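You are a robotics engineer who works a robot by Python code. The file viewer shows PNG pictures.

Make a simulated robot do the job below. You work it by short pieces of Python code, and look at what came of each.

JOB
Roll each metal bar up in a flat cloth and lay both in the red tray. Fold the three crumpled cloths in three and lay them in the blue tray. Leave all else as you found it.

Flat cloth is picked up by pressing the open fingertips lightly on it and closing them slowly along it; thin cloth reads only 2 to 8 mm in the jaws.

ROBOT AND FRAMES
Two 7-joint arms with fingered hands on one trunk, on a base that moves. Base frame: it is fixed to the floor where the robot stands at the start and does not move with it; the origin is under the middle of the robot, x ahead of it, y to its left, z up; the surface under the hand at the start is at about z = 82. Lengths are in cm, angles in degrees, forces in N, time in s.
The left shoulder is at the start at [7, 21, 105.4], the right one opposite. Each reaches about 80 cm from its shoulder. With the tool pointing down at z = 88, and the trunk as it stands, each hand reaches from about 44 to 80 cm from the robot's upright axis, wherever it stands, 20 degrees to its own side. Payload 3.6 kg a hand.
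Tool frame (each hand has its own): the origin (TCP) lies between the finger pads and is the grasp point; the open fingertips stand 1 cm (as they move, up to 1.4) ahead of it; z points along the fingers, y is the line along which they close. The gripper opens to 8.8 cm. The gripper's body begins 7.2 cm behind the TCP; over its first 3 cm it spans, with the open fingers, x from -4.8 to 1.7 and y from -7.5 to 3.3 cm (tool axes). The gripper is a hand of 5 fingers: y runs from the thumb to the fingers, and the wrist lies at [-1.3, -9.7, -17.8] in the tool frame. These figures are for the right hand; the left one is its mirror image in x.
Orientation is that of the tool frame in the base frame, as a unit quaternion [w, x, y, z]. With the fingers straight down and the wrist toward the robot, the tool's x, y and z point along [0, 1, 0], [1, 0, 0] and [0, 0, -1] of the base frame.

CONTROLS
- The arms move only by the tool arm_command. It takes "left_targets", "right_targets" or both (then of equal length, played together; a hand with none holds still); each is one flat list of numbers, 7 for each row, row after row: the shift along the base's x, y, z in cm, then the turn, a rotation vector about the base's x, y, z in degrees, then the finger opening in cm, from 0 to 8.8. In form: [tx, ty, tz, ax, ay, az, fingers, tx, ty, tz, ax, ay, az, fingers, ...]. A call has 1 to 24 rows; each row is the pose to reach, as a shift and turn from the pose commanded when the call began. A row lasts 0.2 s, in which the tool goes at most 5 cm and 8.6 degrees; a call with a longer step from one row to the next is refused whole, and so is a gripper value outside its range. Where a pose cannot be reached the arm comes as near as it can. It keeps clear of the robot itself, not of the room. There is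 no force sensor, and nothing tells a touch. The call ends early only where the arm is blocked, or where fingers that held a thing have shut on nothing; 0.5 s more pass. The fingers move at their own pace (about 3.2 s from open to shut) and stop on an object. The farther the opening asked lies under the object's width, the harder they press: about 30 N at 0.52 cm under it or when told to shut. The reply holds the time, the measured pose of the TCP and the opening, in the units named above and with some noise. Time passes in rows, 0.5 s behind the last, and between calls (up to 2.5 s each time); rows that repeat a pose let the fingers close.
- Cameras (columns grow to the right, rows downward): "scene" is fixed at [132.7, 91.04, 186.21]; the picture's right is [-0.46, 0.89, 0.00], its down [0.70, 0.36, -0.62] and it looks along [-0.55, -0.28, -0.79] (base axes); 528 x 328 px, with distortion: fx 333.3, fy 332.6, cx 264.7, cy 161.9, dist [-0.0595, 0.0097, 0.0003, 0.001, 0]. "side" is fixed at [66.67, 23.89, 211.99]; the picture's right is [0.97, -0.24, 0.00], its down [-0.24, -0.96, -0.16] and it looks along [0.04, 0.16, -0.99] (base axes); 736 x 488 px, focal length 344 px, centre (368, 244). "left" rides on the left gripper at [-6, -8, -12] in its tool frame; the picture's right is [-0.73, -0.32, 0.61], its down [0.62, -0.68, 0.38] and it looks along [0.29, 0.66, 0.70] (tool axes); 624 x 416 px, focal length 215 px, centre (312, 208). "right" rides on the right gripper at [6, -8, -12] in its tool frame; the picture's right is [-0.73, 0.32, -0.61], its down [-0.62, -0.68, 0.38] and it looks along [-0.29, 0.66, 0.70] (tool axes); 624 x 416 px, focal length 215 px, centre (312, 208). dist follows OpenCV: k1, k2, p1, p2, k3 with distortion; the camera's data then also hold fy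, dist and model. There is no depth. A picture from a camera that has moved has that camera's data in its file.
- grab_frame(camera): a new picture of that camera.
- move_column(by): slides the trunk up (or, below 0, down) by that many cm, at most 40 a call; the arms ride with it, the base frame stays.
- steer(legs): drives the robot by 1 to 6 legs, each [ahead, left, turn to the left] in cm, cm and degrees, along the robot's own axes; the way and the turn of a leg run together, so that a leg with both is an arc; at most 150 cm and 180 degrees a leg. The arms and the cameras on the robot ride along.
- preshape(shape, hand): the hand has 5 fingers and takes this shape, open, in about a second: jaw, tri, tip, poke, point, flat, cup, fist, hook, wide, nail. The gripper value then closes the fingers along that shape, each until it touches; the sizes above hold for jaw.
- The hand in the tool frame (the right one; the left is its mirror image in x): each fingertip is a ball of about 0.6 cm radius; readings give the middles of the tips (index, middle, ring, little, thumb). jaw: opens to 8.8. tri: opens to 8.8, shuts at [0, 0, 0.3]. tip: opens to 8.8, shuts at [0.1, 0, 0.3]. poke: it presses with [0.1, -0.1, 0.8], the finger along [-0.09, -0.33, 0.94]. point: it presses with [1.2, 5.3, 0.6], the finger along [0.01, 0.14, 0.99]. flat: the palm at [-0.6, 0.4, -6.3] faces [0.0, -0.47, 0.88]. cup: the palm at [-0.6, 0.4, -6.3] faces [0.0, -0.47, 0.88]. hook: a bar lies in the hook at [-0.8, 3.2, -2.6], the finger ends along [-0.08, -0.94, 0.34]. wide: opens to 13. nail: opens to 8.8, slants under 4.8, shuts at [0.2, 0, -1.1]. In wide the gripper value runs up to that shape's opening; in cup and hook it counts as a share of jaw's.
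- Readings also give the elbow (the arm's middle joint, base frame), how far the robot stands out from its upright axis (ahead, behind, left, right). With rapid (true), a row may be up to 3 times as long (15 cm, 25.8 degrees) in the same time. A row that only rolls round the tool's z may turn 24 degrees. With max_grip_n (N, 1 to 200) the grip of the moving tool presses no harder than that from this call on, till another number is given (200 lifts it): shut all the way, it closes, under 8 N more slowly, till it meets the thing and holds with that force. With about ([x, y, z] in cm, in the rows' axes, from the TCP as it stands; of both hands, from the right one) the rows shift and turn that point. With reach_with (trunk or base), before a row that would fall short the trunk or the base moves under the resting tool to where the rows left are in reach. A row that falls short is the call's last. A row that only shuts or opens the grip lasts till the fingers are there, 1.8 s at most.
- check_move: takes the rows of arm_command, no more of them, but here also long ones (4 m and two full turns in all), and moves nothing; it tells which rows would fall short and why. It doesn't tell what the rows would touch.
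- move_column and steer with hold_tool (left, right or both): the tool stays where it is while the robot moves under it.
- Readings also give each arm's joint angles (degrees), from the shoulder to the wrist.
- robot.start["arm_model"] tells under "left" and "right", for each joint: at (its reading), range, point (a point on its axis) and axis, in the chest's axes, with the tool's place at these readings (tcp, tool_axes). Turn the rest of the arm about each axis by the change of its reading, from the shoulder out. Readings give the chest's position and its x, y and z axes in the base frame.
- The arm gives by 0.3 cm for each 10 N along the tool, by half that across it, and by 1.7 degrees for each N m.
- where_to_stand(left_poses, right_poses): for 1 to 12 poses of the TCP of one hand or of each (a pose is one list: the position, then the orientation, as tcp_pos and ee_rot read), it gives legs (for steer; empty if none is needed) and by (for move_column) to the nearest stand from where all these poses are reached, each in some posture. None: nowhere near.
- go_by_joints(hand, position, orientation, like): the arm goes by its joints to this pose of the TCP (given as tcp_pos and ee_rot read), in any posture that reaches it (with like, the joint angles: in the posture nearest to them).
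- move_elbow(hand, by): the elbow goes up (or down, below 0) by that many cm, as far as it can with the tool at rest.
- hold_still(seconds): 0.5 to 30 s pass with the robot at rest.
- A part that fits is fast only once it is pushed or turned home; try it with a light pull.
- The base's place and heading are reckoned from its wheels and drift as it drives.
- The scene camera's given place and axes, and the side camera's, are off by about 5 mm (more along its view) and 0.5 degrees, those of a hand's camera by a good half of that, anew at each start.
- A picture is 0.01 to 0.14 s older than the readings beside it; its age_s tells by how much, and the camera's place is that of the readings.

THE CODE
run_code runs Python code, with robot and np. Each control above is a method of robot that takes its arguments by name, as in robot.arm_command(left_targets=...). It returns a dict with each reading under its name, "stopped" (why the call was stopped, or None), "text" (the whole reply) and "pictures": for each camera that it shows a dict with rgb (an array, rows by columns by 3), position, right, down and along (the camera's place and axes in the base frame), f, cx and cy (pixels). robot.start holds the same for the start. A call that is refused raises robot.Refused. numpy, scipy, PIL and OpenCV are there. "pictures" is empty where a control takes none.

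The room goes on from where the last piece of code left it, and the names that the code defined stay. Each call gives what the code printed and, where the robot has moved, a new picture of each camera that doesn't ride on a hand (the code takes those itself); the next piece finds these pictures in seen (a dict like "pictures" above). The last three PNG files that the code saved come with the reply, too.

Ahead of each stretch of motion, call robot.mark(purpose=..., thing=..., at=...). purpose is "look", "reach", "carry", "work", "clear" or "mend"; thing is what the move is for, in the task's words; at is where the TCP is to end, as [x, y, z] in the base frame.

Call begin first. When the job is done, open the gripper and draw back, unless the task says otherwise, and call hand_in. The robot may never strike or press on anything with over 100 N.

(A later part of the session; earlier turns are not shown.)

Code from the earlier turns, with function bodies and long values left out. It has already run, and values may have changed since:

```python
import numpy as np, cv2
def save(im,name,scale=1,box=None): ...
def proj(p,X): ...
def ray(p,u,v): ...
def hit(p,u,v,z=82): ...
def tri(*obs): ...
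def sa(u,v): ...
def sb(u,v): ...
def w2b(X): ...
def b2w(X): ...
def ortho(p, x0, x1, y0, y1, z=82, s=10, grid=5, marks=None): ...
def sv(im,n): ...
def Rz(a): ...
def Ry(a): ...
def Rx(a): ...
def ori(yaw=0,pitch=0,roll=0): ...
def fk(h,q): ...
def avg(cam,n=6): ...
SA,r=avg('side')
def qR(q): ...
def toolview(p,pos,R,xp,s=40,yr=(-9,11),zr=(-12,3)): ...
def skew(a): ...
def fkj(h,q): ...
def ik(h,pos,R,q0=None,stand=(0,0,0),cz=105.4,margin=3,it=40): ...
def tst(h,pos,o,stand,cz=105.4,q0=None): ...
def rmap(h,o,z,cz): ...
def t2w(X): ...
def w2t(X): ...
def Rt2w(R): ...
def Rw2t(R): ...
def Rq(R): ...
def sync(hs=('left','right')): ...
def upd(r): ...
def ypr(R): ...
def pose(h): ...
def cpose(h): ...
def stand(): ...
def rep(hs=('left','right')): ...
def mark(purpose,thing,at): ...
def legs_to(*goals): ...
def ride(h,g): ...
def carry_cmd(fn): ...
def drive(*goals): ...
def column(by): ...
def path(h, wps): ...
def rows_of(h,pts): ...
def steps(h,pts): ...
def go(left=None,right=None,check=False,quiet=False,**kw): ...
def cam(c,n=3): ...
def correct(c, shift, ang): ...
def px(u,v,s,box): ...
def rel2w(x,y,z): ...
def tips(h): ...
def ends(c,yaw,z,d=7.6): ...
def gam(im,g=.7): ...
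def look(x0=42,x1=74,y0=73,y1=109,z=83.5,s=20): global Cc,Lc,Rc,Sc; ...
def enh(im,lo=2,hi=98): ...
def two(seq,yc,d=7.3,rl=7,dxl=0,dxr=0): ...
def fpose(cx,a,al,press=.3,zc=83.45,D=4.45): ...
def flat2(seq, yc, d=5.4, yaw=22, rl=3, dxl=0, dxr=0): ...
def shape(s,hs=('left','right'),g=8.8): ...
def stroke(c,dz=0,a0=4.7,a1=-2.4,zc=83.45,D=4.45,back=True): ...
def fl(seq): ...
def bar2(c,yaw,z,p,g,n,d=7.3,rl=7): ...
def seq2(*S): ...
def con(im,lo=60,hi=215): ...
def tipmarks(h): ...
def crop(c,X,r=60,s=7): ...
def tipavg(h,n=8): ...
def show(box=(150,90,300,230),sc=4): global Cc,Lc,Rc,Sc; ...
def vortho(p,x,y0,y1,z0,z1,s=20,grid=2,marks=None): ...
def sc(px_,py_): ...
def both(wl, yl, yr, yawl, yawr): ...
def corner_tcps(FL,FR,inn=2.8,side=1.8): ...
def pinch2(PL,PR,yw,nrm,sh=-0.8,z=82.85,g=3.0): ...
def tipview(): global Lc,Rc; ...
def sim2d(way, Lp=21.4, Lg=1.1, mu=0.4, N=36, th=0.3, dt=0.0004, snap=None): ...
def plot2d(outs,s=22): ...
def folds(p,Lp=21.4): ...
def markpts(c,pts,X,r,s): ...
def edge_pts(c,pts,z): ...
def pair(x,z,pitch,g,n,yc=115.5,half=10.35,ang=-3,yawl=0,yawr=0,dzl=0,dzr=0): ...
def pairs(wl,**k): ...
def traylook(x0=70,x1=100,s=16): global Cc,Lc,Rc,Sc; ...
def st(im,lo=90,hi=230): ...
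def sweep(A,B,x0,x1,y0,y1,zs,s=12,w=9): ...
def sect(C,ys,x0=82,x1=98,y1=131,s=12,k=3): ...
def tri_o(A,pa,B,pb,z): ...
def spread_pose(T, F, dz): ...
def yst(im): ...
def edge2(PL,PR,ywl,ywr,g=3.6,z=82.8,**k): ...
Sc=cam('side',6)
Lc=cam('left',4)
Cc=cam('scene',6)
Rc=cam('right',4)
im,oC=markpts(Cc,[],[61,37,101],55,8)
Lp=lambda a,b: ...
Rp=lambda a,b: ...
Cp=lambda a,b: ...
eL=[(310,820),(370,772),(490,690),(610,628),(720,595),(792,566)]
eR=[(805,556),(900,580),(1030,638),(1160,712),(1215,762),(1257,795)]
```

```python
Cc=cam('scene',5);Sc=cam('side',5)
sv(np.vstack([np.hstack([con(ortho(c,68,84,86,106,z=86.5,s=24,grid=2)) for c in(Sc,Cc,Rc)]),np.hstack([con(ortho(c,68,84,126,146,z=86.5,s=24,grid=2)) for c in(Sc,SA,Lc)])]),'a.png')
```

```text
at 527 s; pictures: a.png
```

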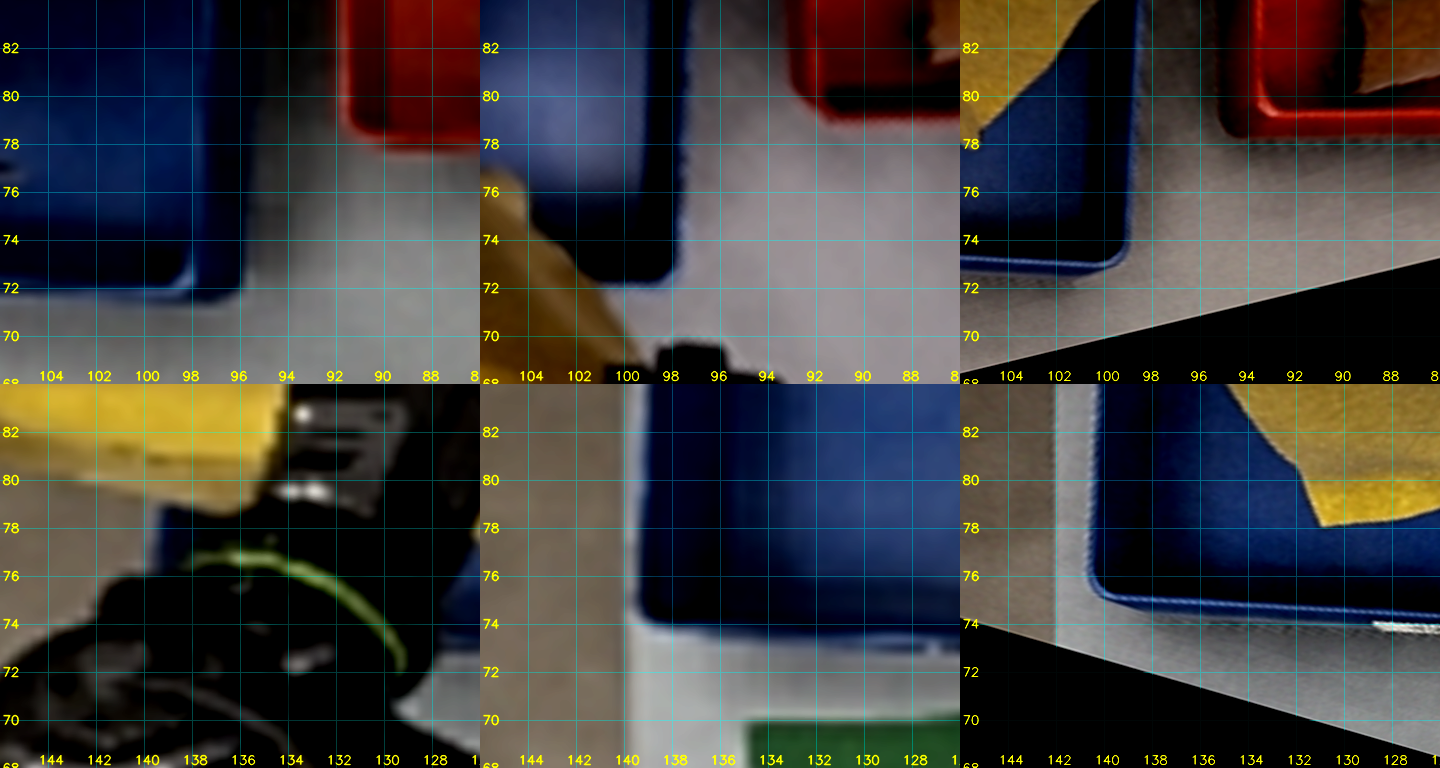

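```python
correct((75,118),(-0.75,-1.15),0)
FLOOR=82.3;KW=dict(yc=114.3,half=10.1,ang=-2)
mark('work','fold the yellow cloth in three into the blue tray',[82.5,124.4,85])
go(**pairs([(75.9,FLOOR+26.6,6,None,6),(76.6,FLOOR+24.6,5,None,2),(84.0,FLOOR+17.3,3,None,7)],**KW))
traylook(70,100)
```

```text
left [ 84.36 124.35  99.56] [-1.9  3.1 -0.1] g 0.84 dev [ 0.01 -0.05 -0.04] q [ 109   44 -108   89   73  -57   52]
right [ 83.74 104.17  99.59] [-1.9  3.1  0.3] g 0.75 dev [ 0.09 -0.03 -0.01] q [ 113    9 -116   77   78  -60   76]
t 531.1 stand [ 20.  103.4  -0.2] cz 111.86 stopped None
at 531 s; pictures: scene, side, b.png, a.png, c.png
```

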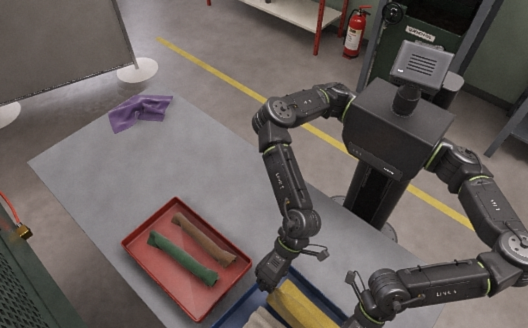

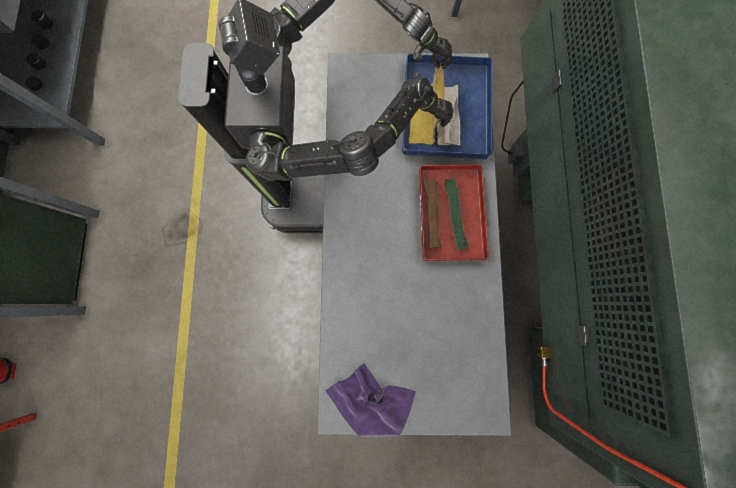

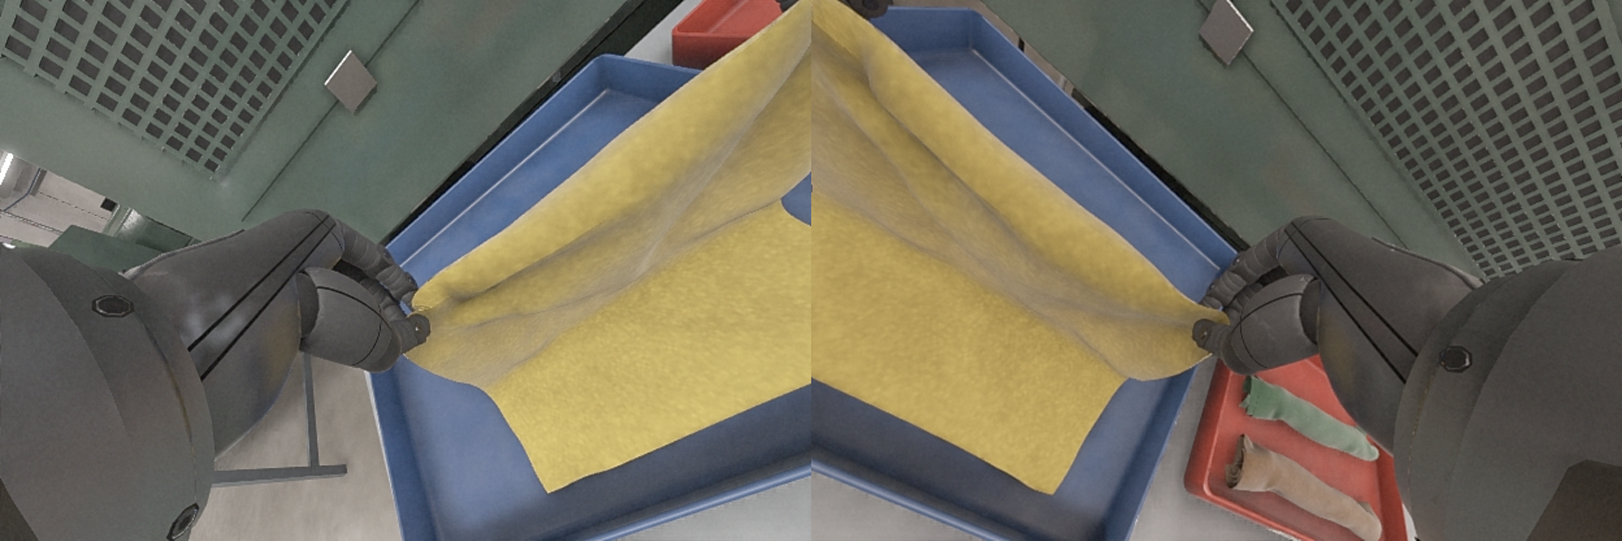

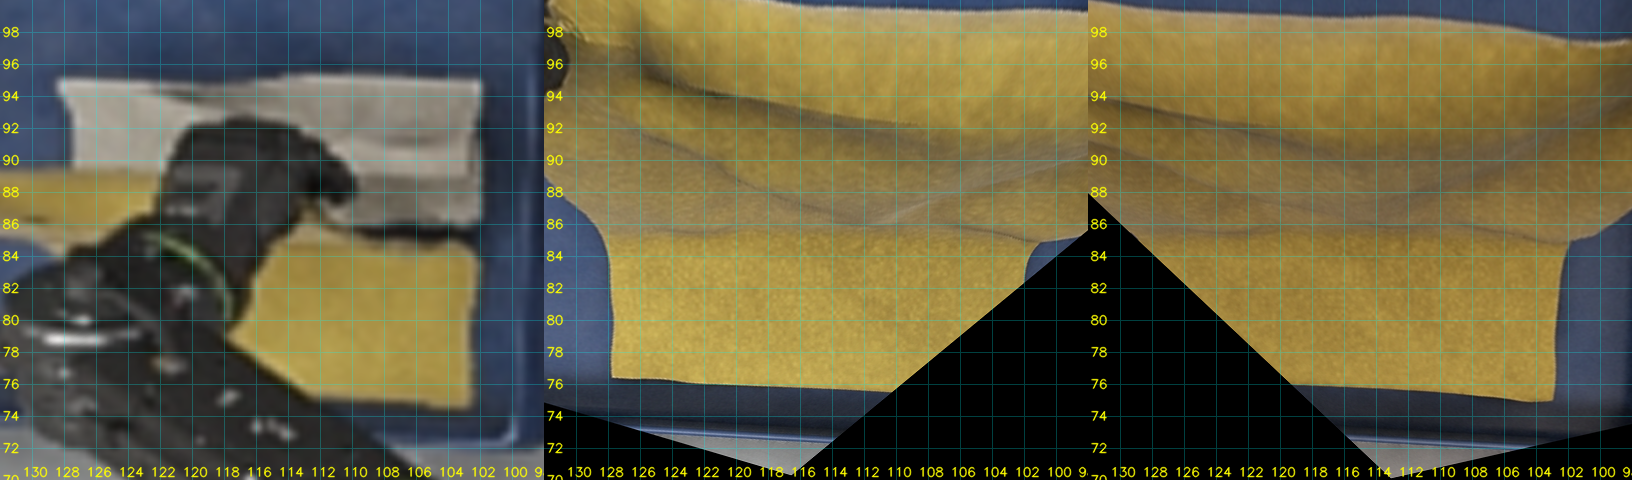

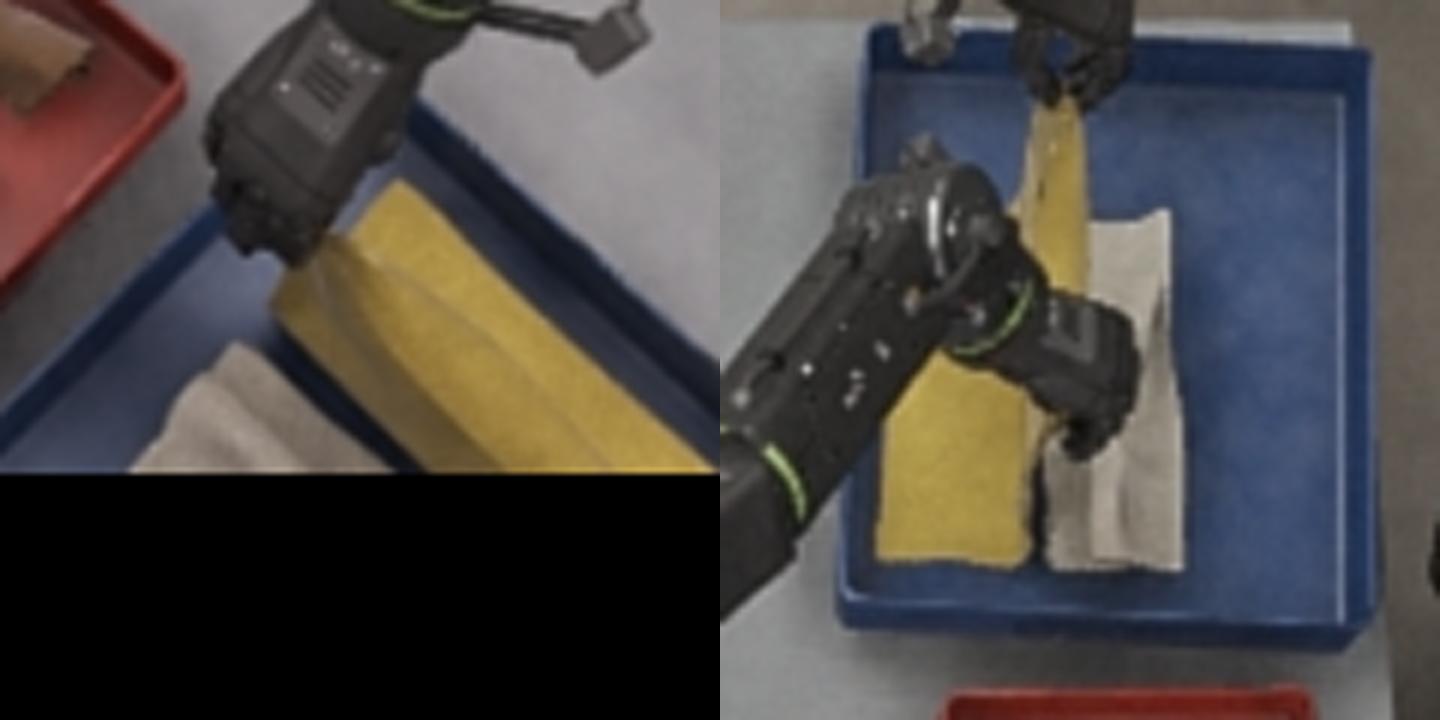

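```python
KW=dict(yc=114.3,half=10.1,ang=-3)
go(**pairs([(83.2,FLOOR+17.2,3,None,1),(75.9,FLOOR+8.7,2,None,9)],dzr=0.3,**KW))
traylook(70,100)
```

```text
left [ 76.42 124.35  91.02] [-2.9  2.4  0.1] g 0.84 dev [-0.01 -0.04  0.02] q [ 104   54 -113  110   56  -56   68]
right [ 75.43 104.2   91.33] [-2.9  2.4  0.1] g 0.75 dev [ 0.06 -0.01  0.03] q [ 110   13 -118   99   63  -64  100]
t 533.8 stand [ 20.  103.4  -0.2] cz 111.72 stopped None
at 534 s; pictures: scene, side, b.png, a.png, c.png
```

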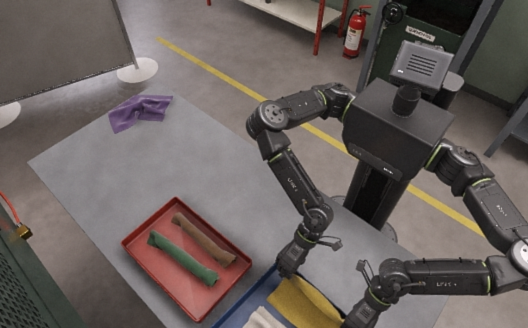

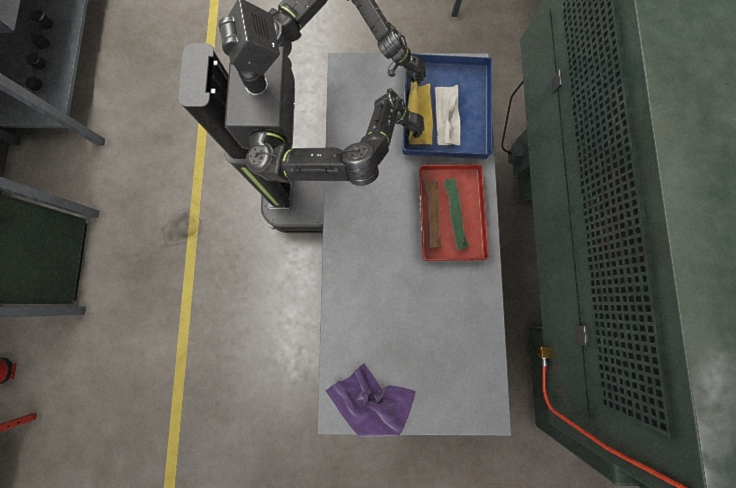

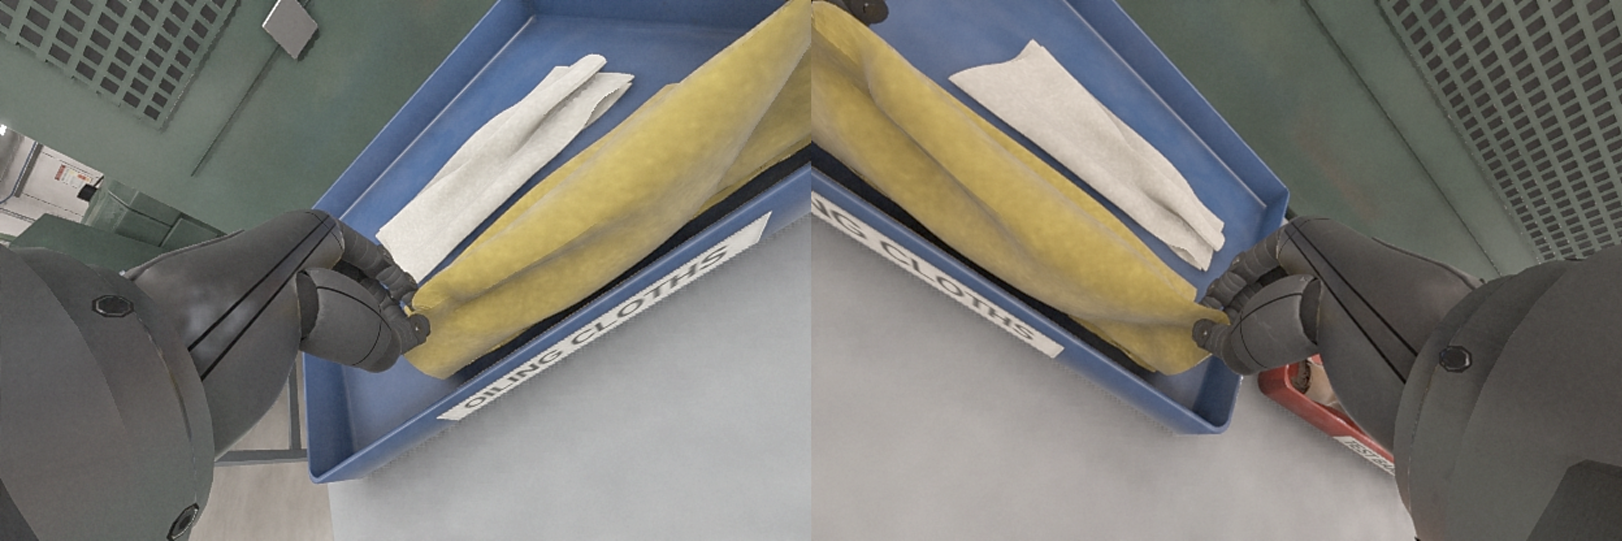

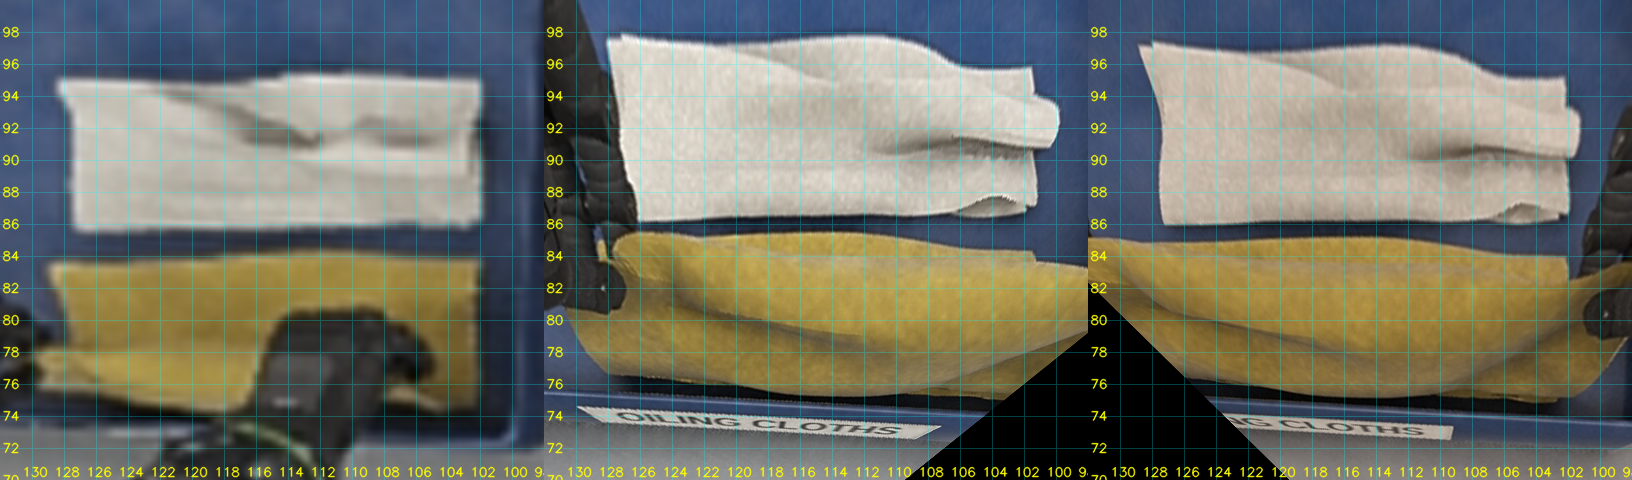

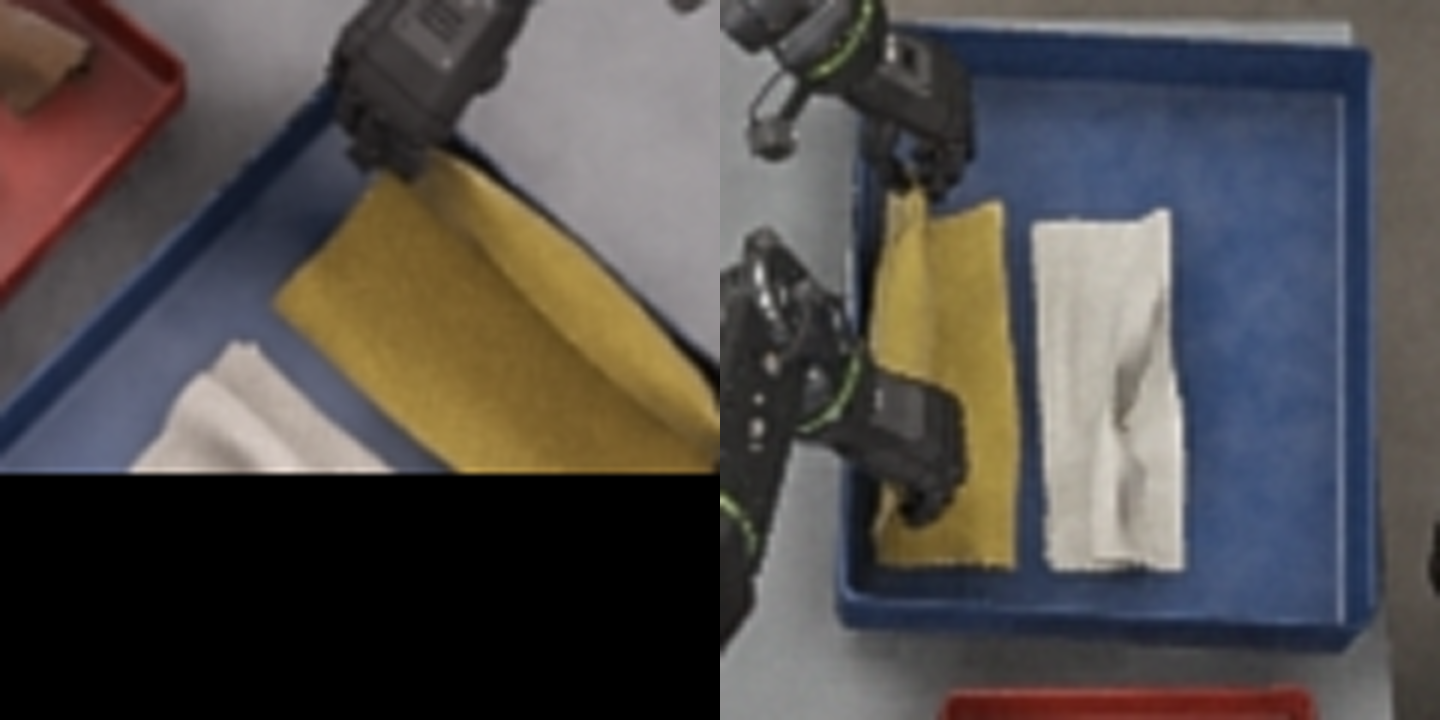

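```python
mark('mend','yellow cloth, even out the first fold',[76.6,124.4,90])
go(left=[((85.9,124.3,FLOOR+16.3),(-3,3),None,7),((85.4,124.3,FLOOR+15.6),None,None,2),((76.5,124.35,FLOOR+7.6),(-3,2),None,9)],
   right=[((84.0,104.2,FLOOR+17.6),(-3,3),None,7),((83.3,104.2,FLOOR+17.0),None,None,2),((75.3,104.2,FLOOR+8.7),(-3,2),None,9)])
traylook(70,100)
```

```text
left [ 76.48 124.31  89.91] [-3.1  2.3 -0.2] g 0.84 dev [-0.02 -0.04  0.01] q [ 103   53 -114  110   54  -54   69]
right [ 75.39 104.22  90.97] [-2.8  2.2  0.1] g 0.75 dev [ 0.09  0.02 -0.03] q [ 109   13 -119   99   62  -64  100]
t 538.1 stand [ 20.  103.4  -0.2] cz 111.8 stopped None
at 538 s; pictures: scene, side, b.png, a.png, c.png
```

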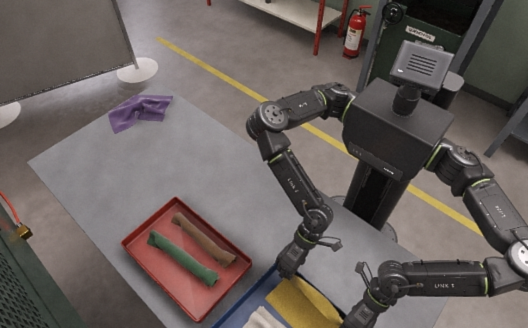

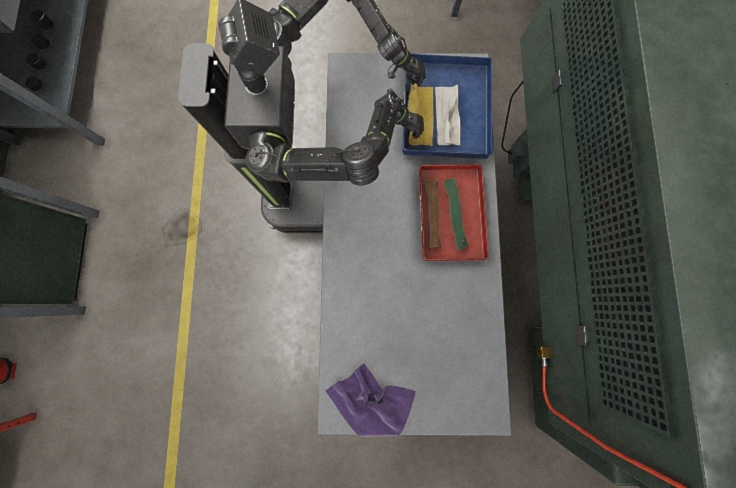

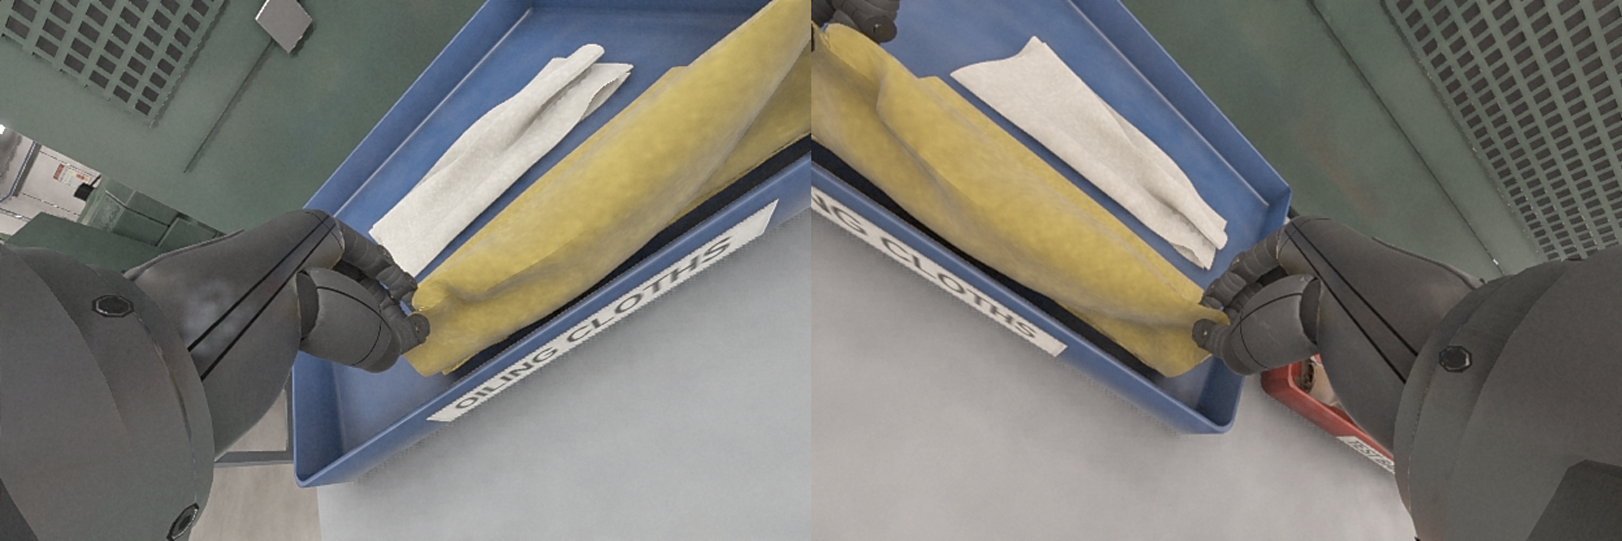

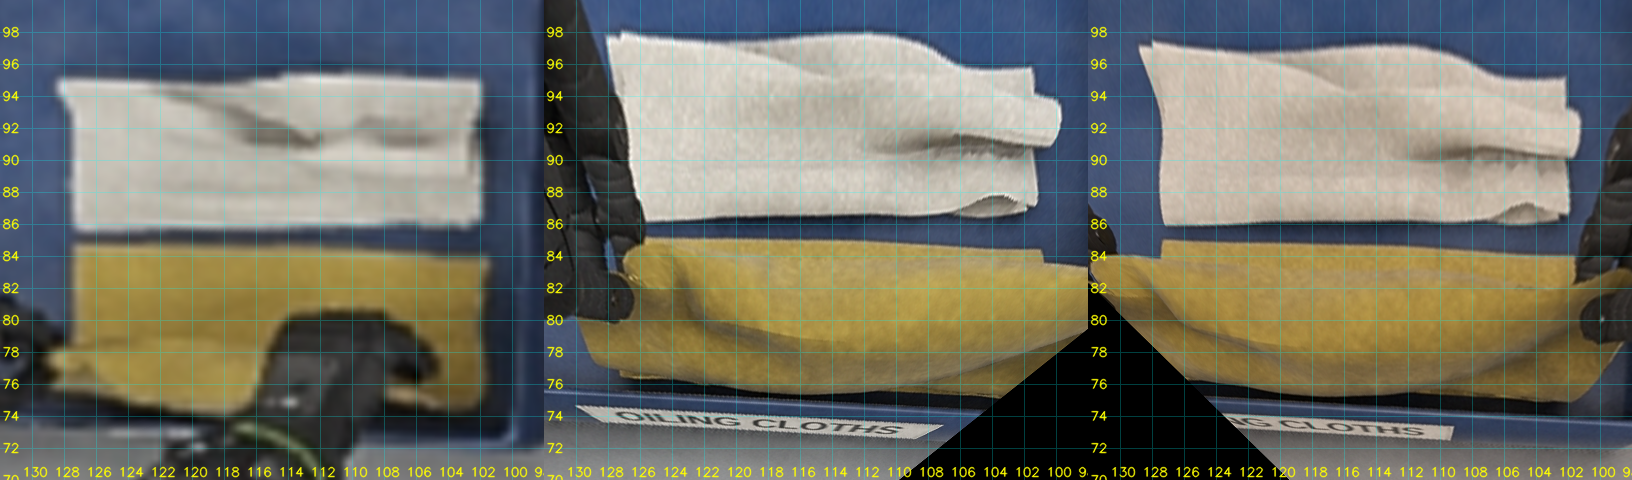

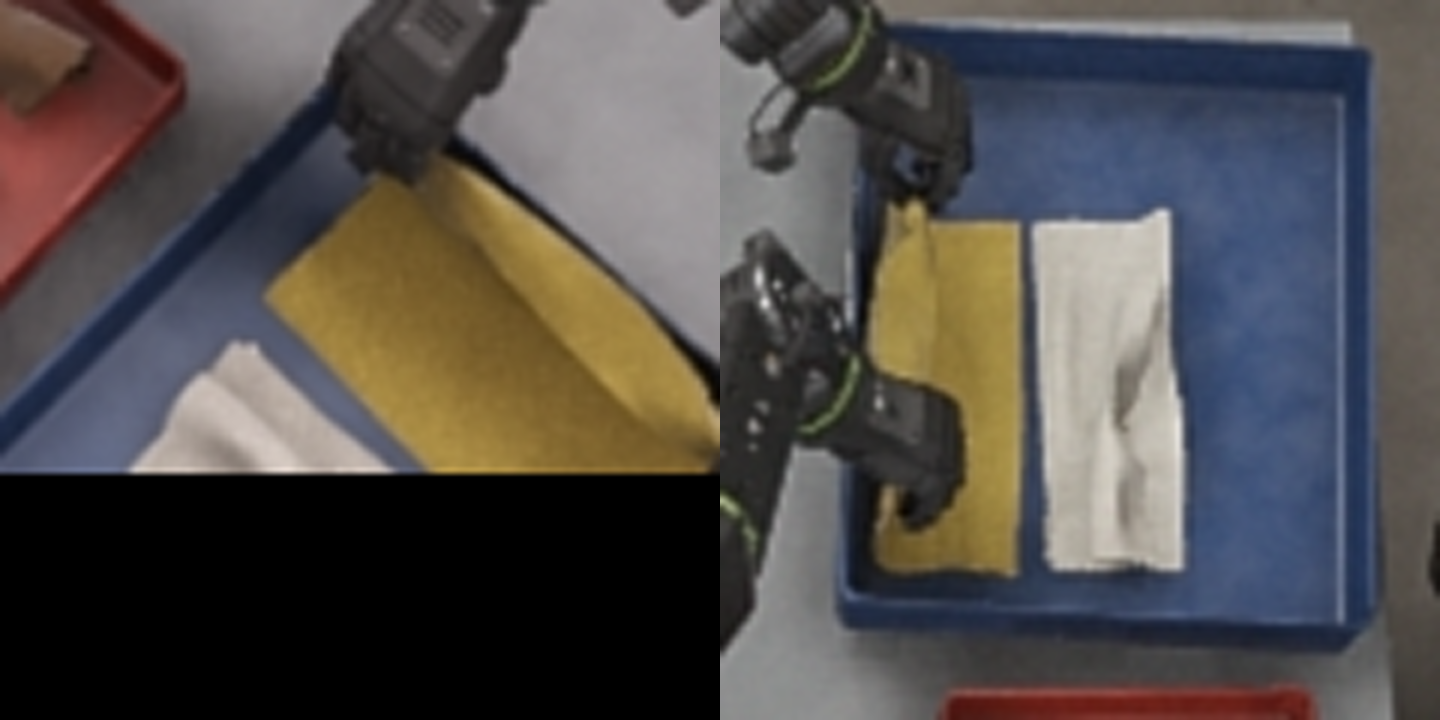

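```python
mark('work','fold the yellow cloth in three into the blue tray',[82.9,124.2,84.8])
go(left=[((79.9,124.3,87.6),(-3,8),None,4),((82.9,124.2,84.8),(-3,18),None,4)],right=[((79.2,104.2,88.0),(-3,8),None,4),((82.6,104.0,84.8),(-3,18),None,4)])
traylook(70,100)
```

```text
left [ 82.82 124.22  84.77] [-3.  18.2  0. ] g 0.84 dev [-0.08  0.02 -0.03] q [  88   49 -111  100   22  -45   87]
right [ 82.65 103.98  84.77] [-2.8 17.9 -0.1] g 0.73 dev [ 0.05 -0.02 -0.03] q [  94   10 -119   86   34  -64  108]
t 540.3 stand [ 20.  103.4  -0.2] cz 111.78 stopped None
at 540 s; pictures: scene, side, b.png, a.png, c.png
```

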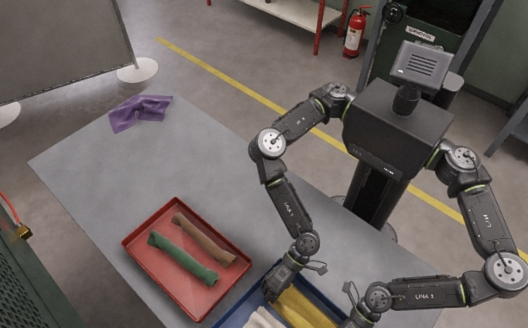

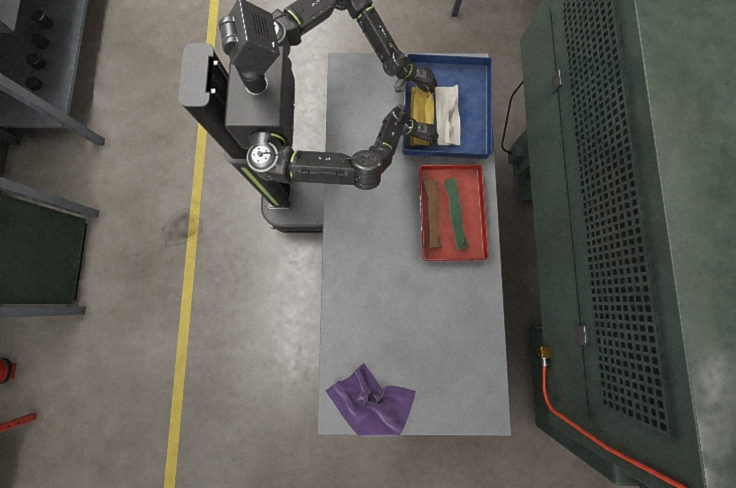

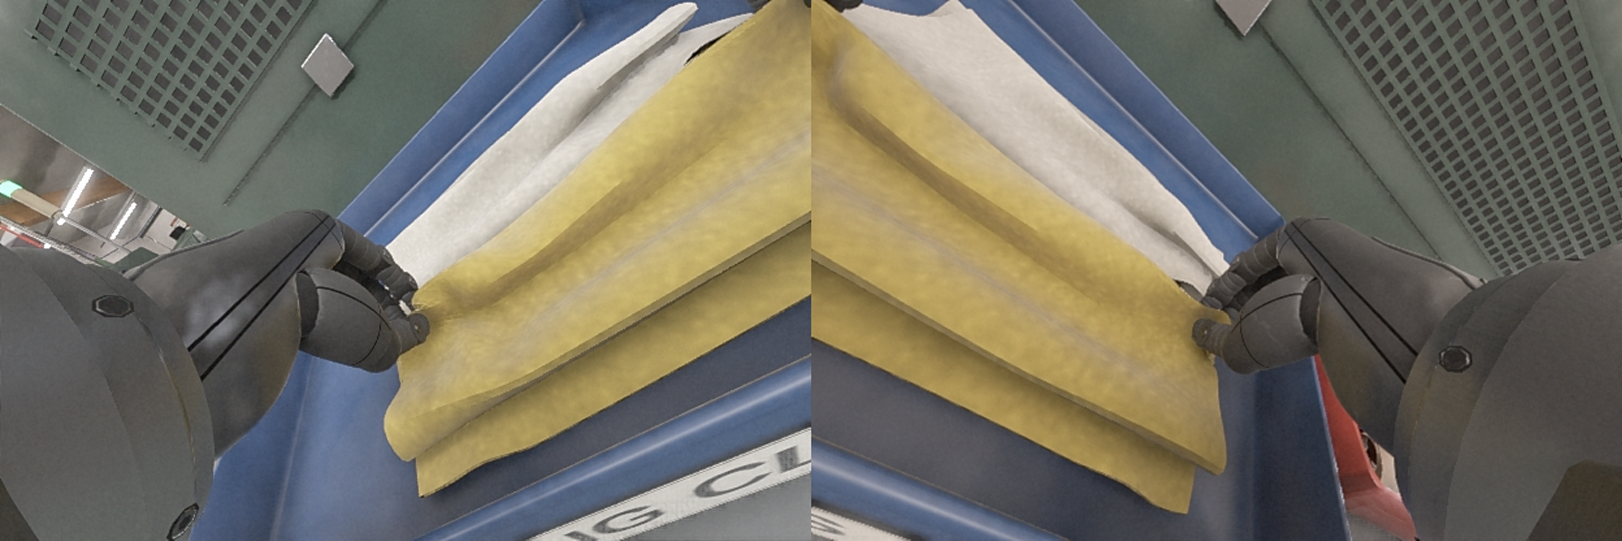

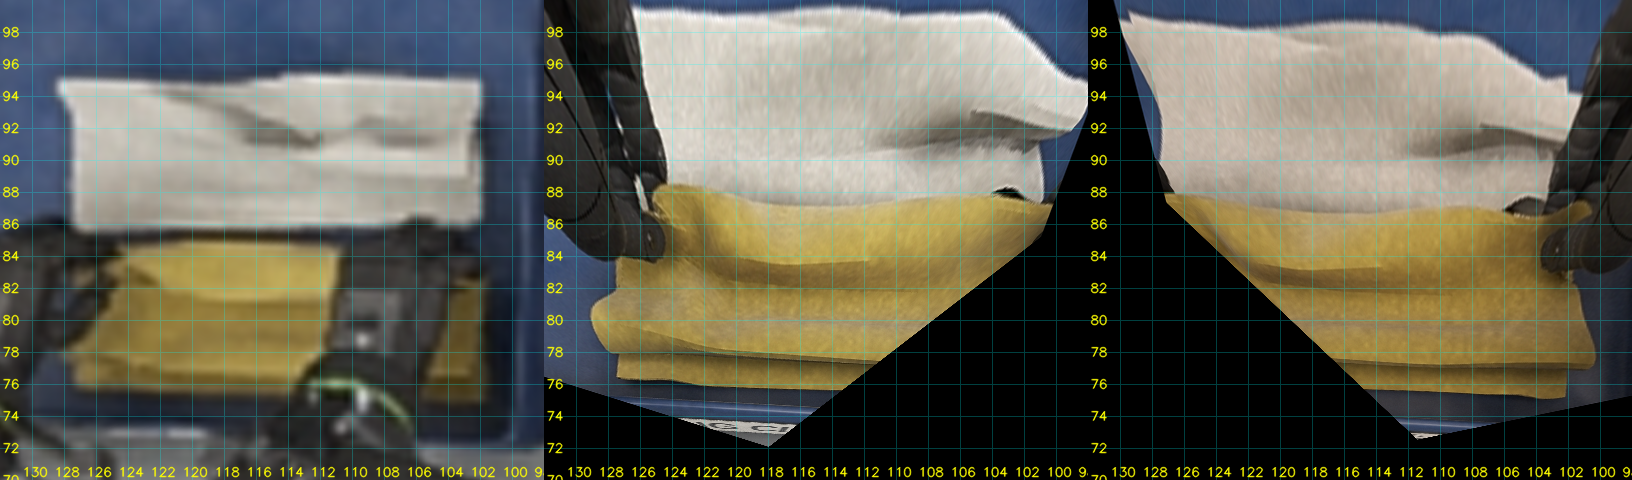

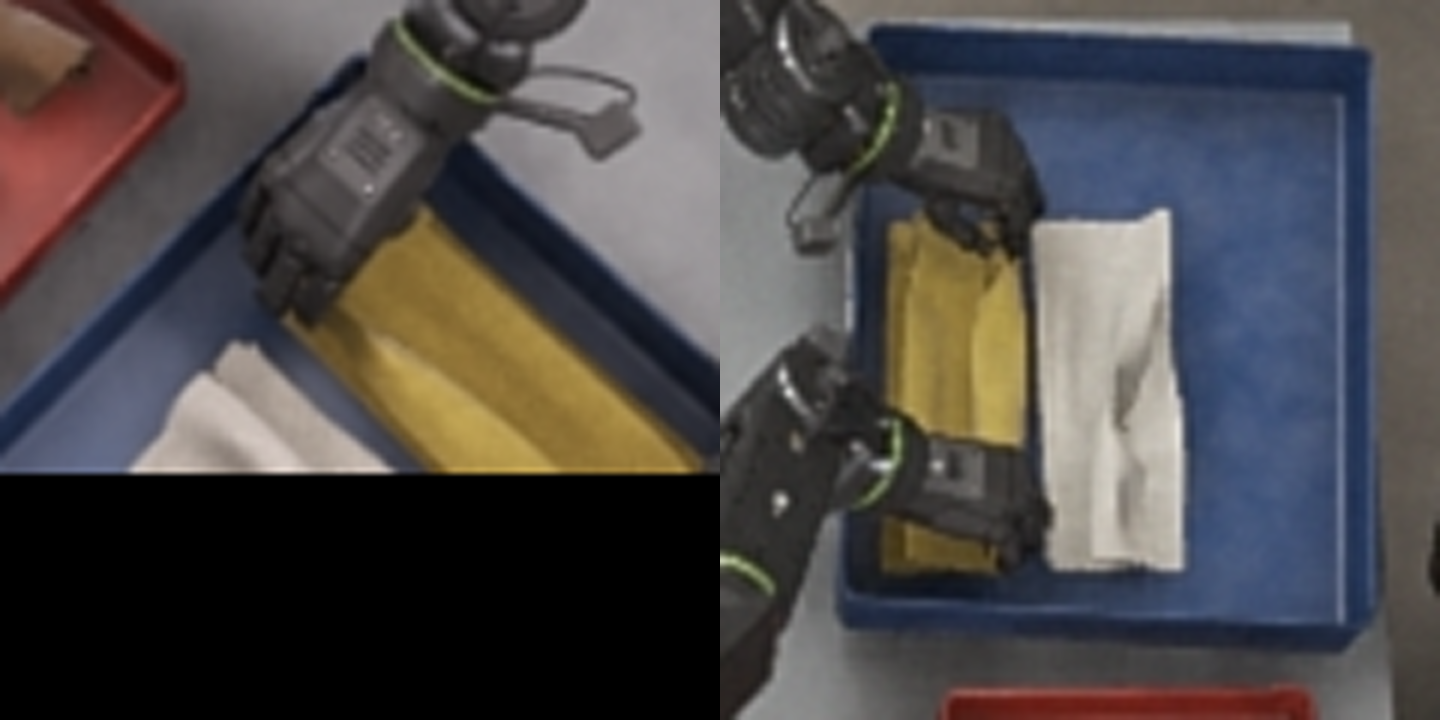

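```python
import inspect
rep()
traylook(70,100)
```

```text
left [ 82.82 124.22  84.77] [-3.  18.2  0. ] g 0.84 dev [-0.08  0.02 -0.03] q [  88   49 -111  100   22  -45   87]
right [ 82.65 103.98  84.77] [-2.8 17.9 -0.1] g 0.73 dev [ 0.05 -0.02 -0.03] q [  94   10 -119   86   34  -64  108]
t 540.3 stand [ 20.  103.4  -0.2] cz 111.78 stopped None
at 540 s; pictures: b.png, a.png, c.png
```

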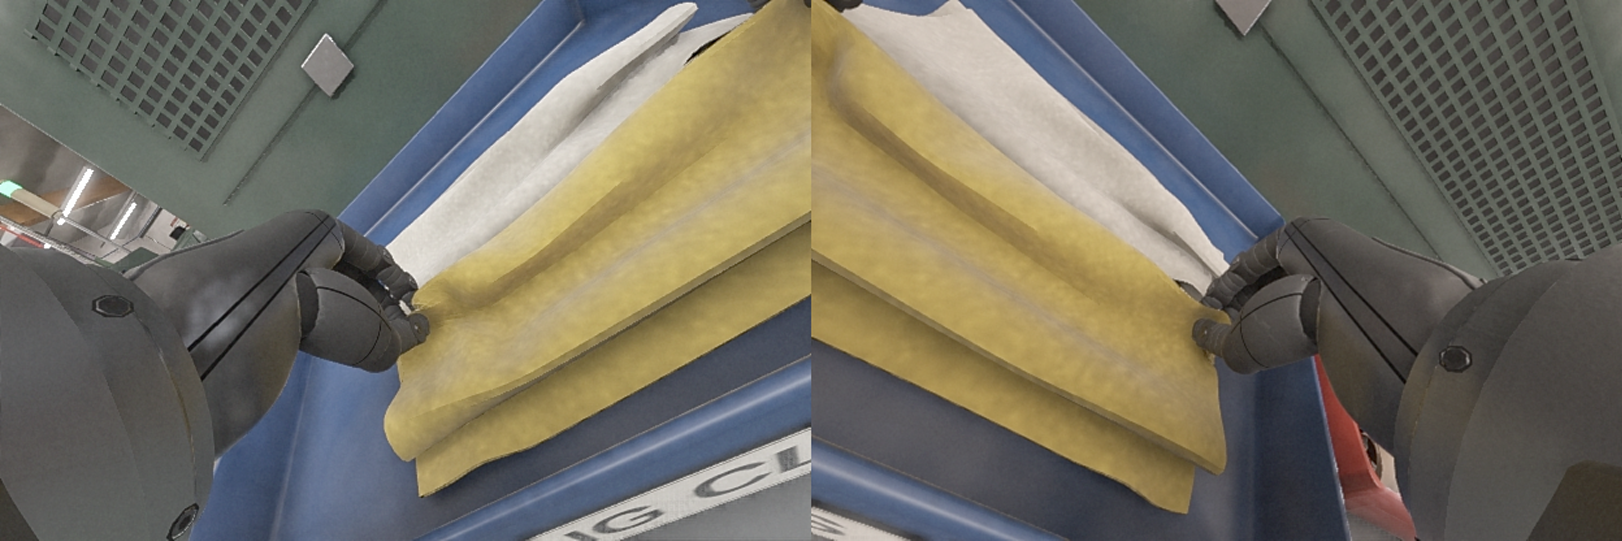

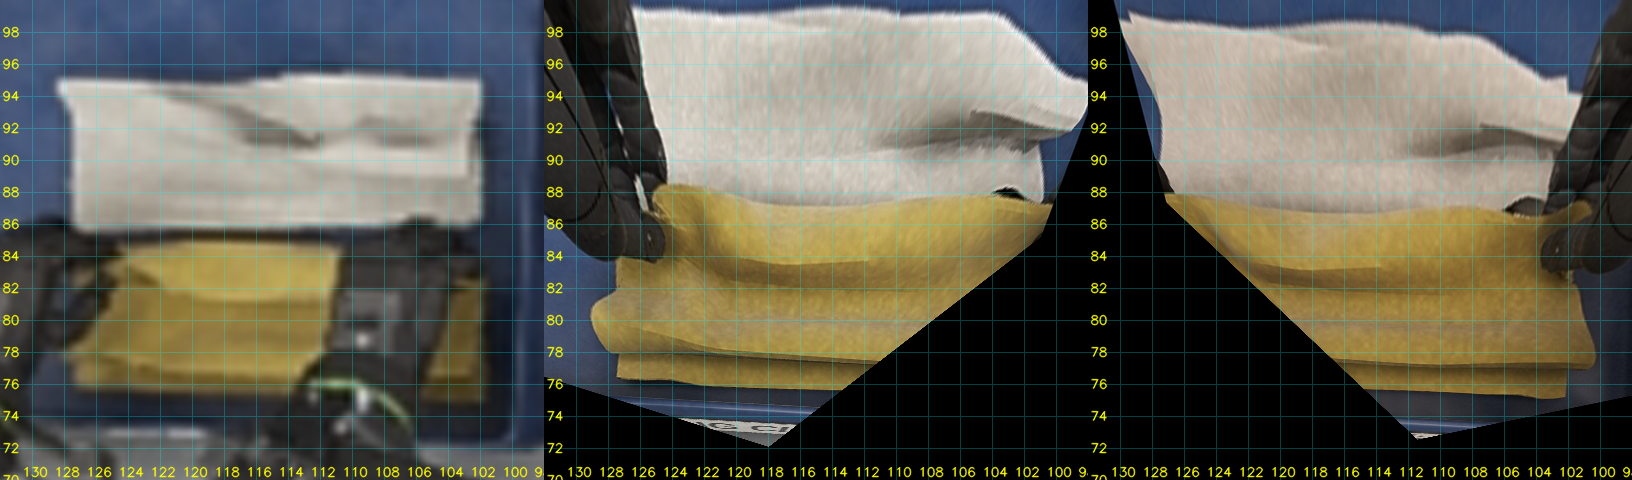

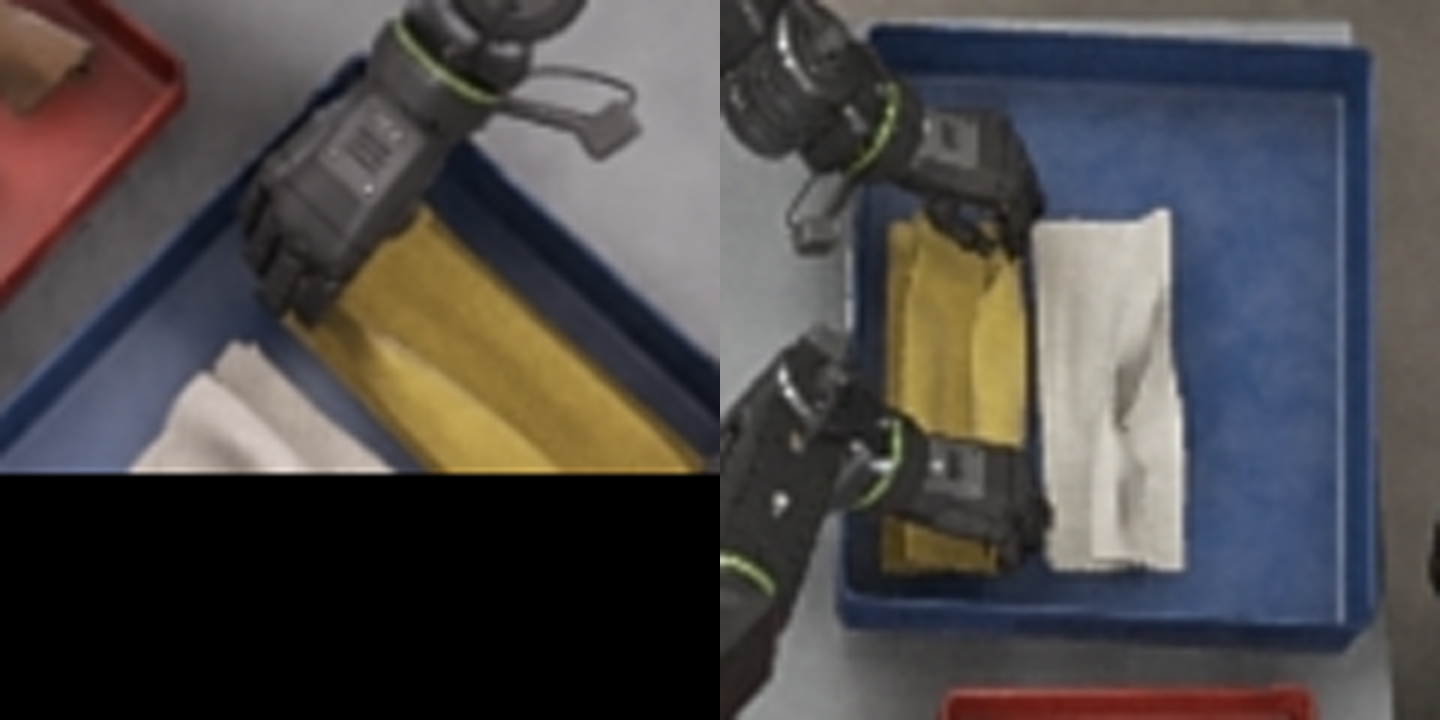

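```python
mark('clear','yellow cloth',(83,114,96))
L=cpose('left');R=cpose('right')
r=go(left=[((83.9,124.2,85.2),(-3,18),3.0,5),((84.1,124.3,88.5),(-3,14),3.4,3),((82,124.6,96),(-3,5),3.6,4)],
     right=[((83.75,104.0,85.2),(-3,18),3.0,5),((83.95,103.9,88.5),(-3,14),3.4,3),((82,103.6,96),(-3,5),3.6,4)])
traylook(70,100)
```

```text
left [ 81.96 124.56  96.  ] [-2.9  5.  -0.2] g 3.63 dev [-0.04 -0.04  0.  ] q [ 109   48 -114   98   65  -52   60]
right [ 82.02 103.61  95.95] [-2.8  5.2  0.1] g 3.56 dev [ 0.02  0.01 -0.05] q [ 106   14 -109   85   63  -66   84]
t 543.4 stand [ 20.  103.4  -0.2] cz 111.7 stopped None
at 543 s; pictures: scene, side, b.png, a.png, c.png
```

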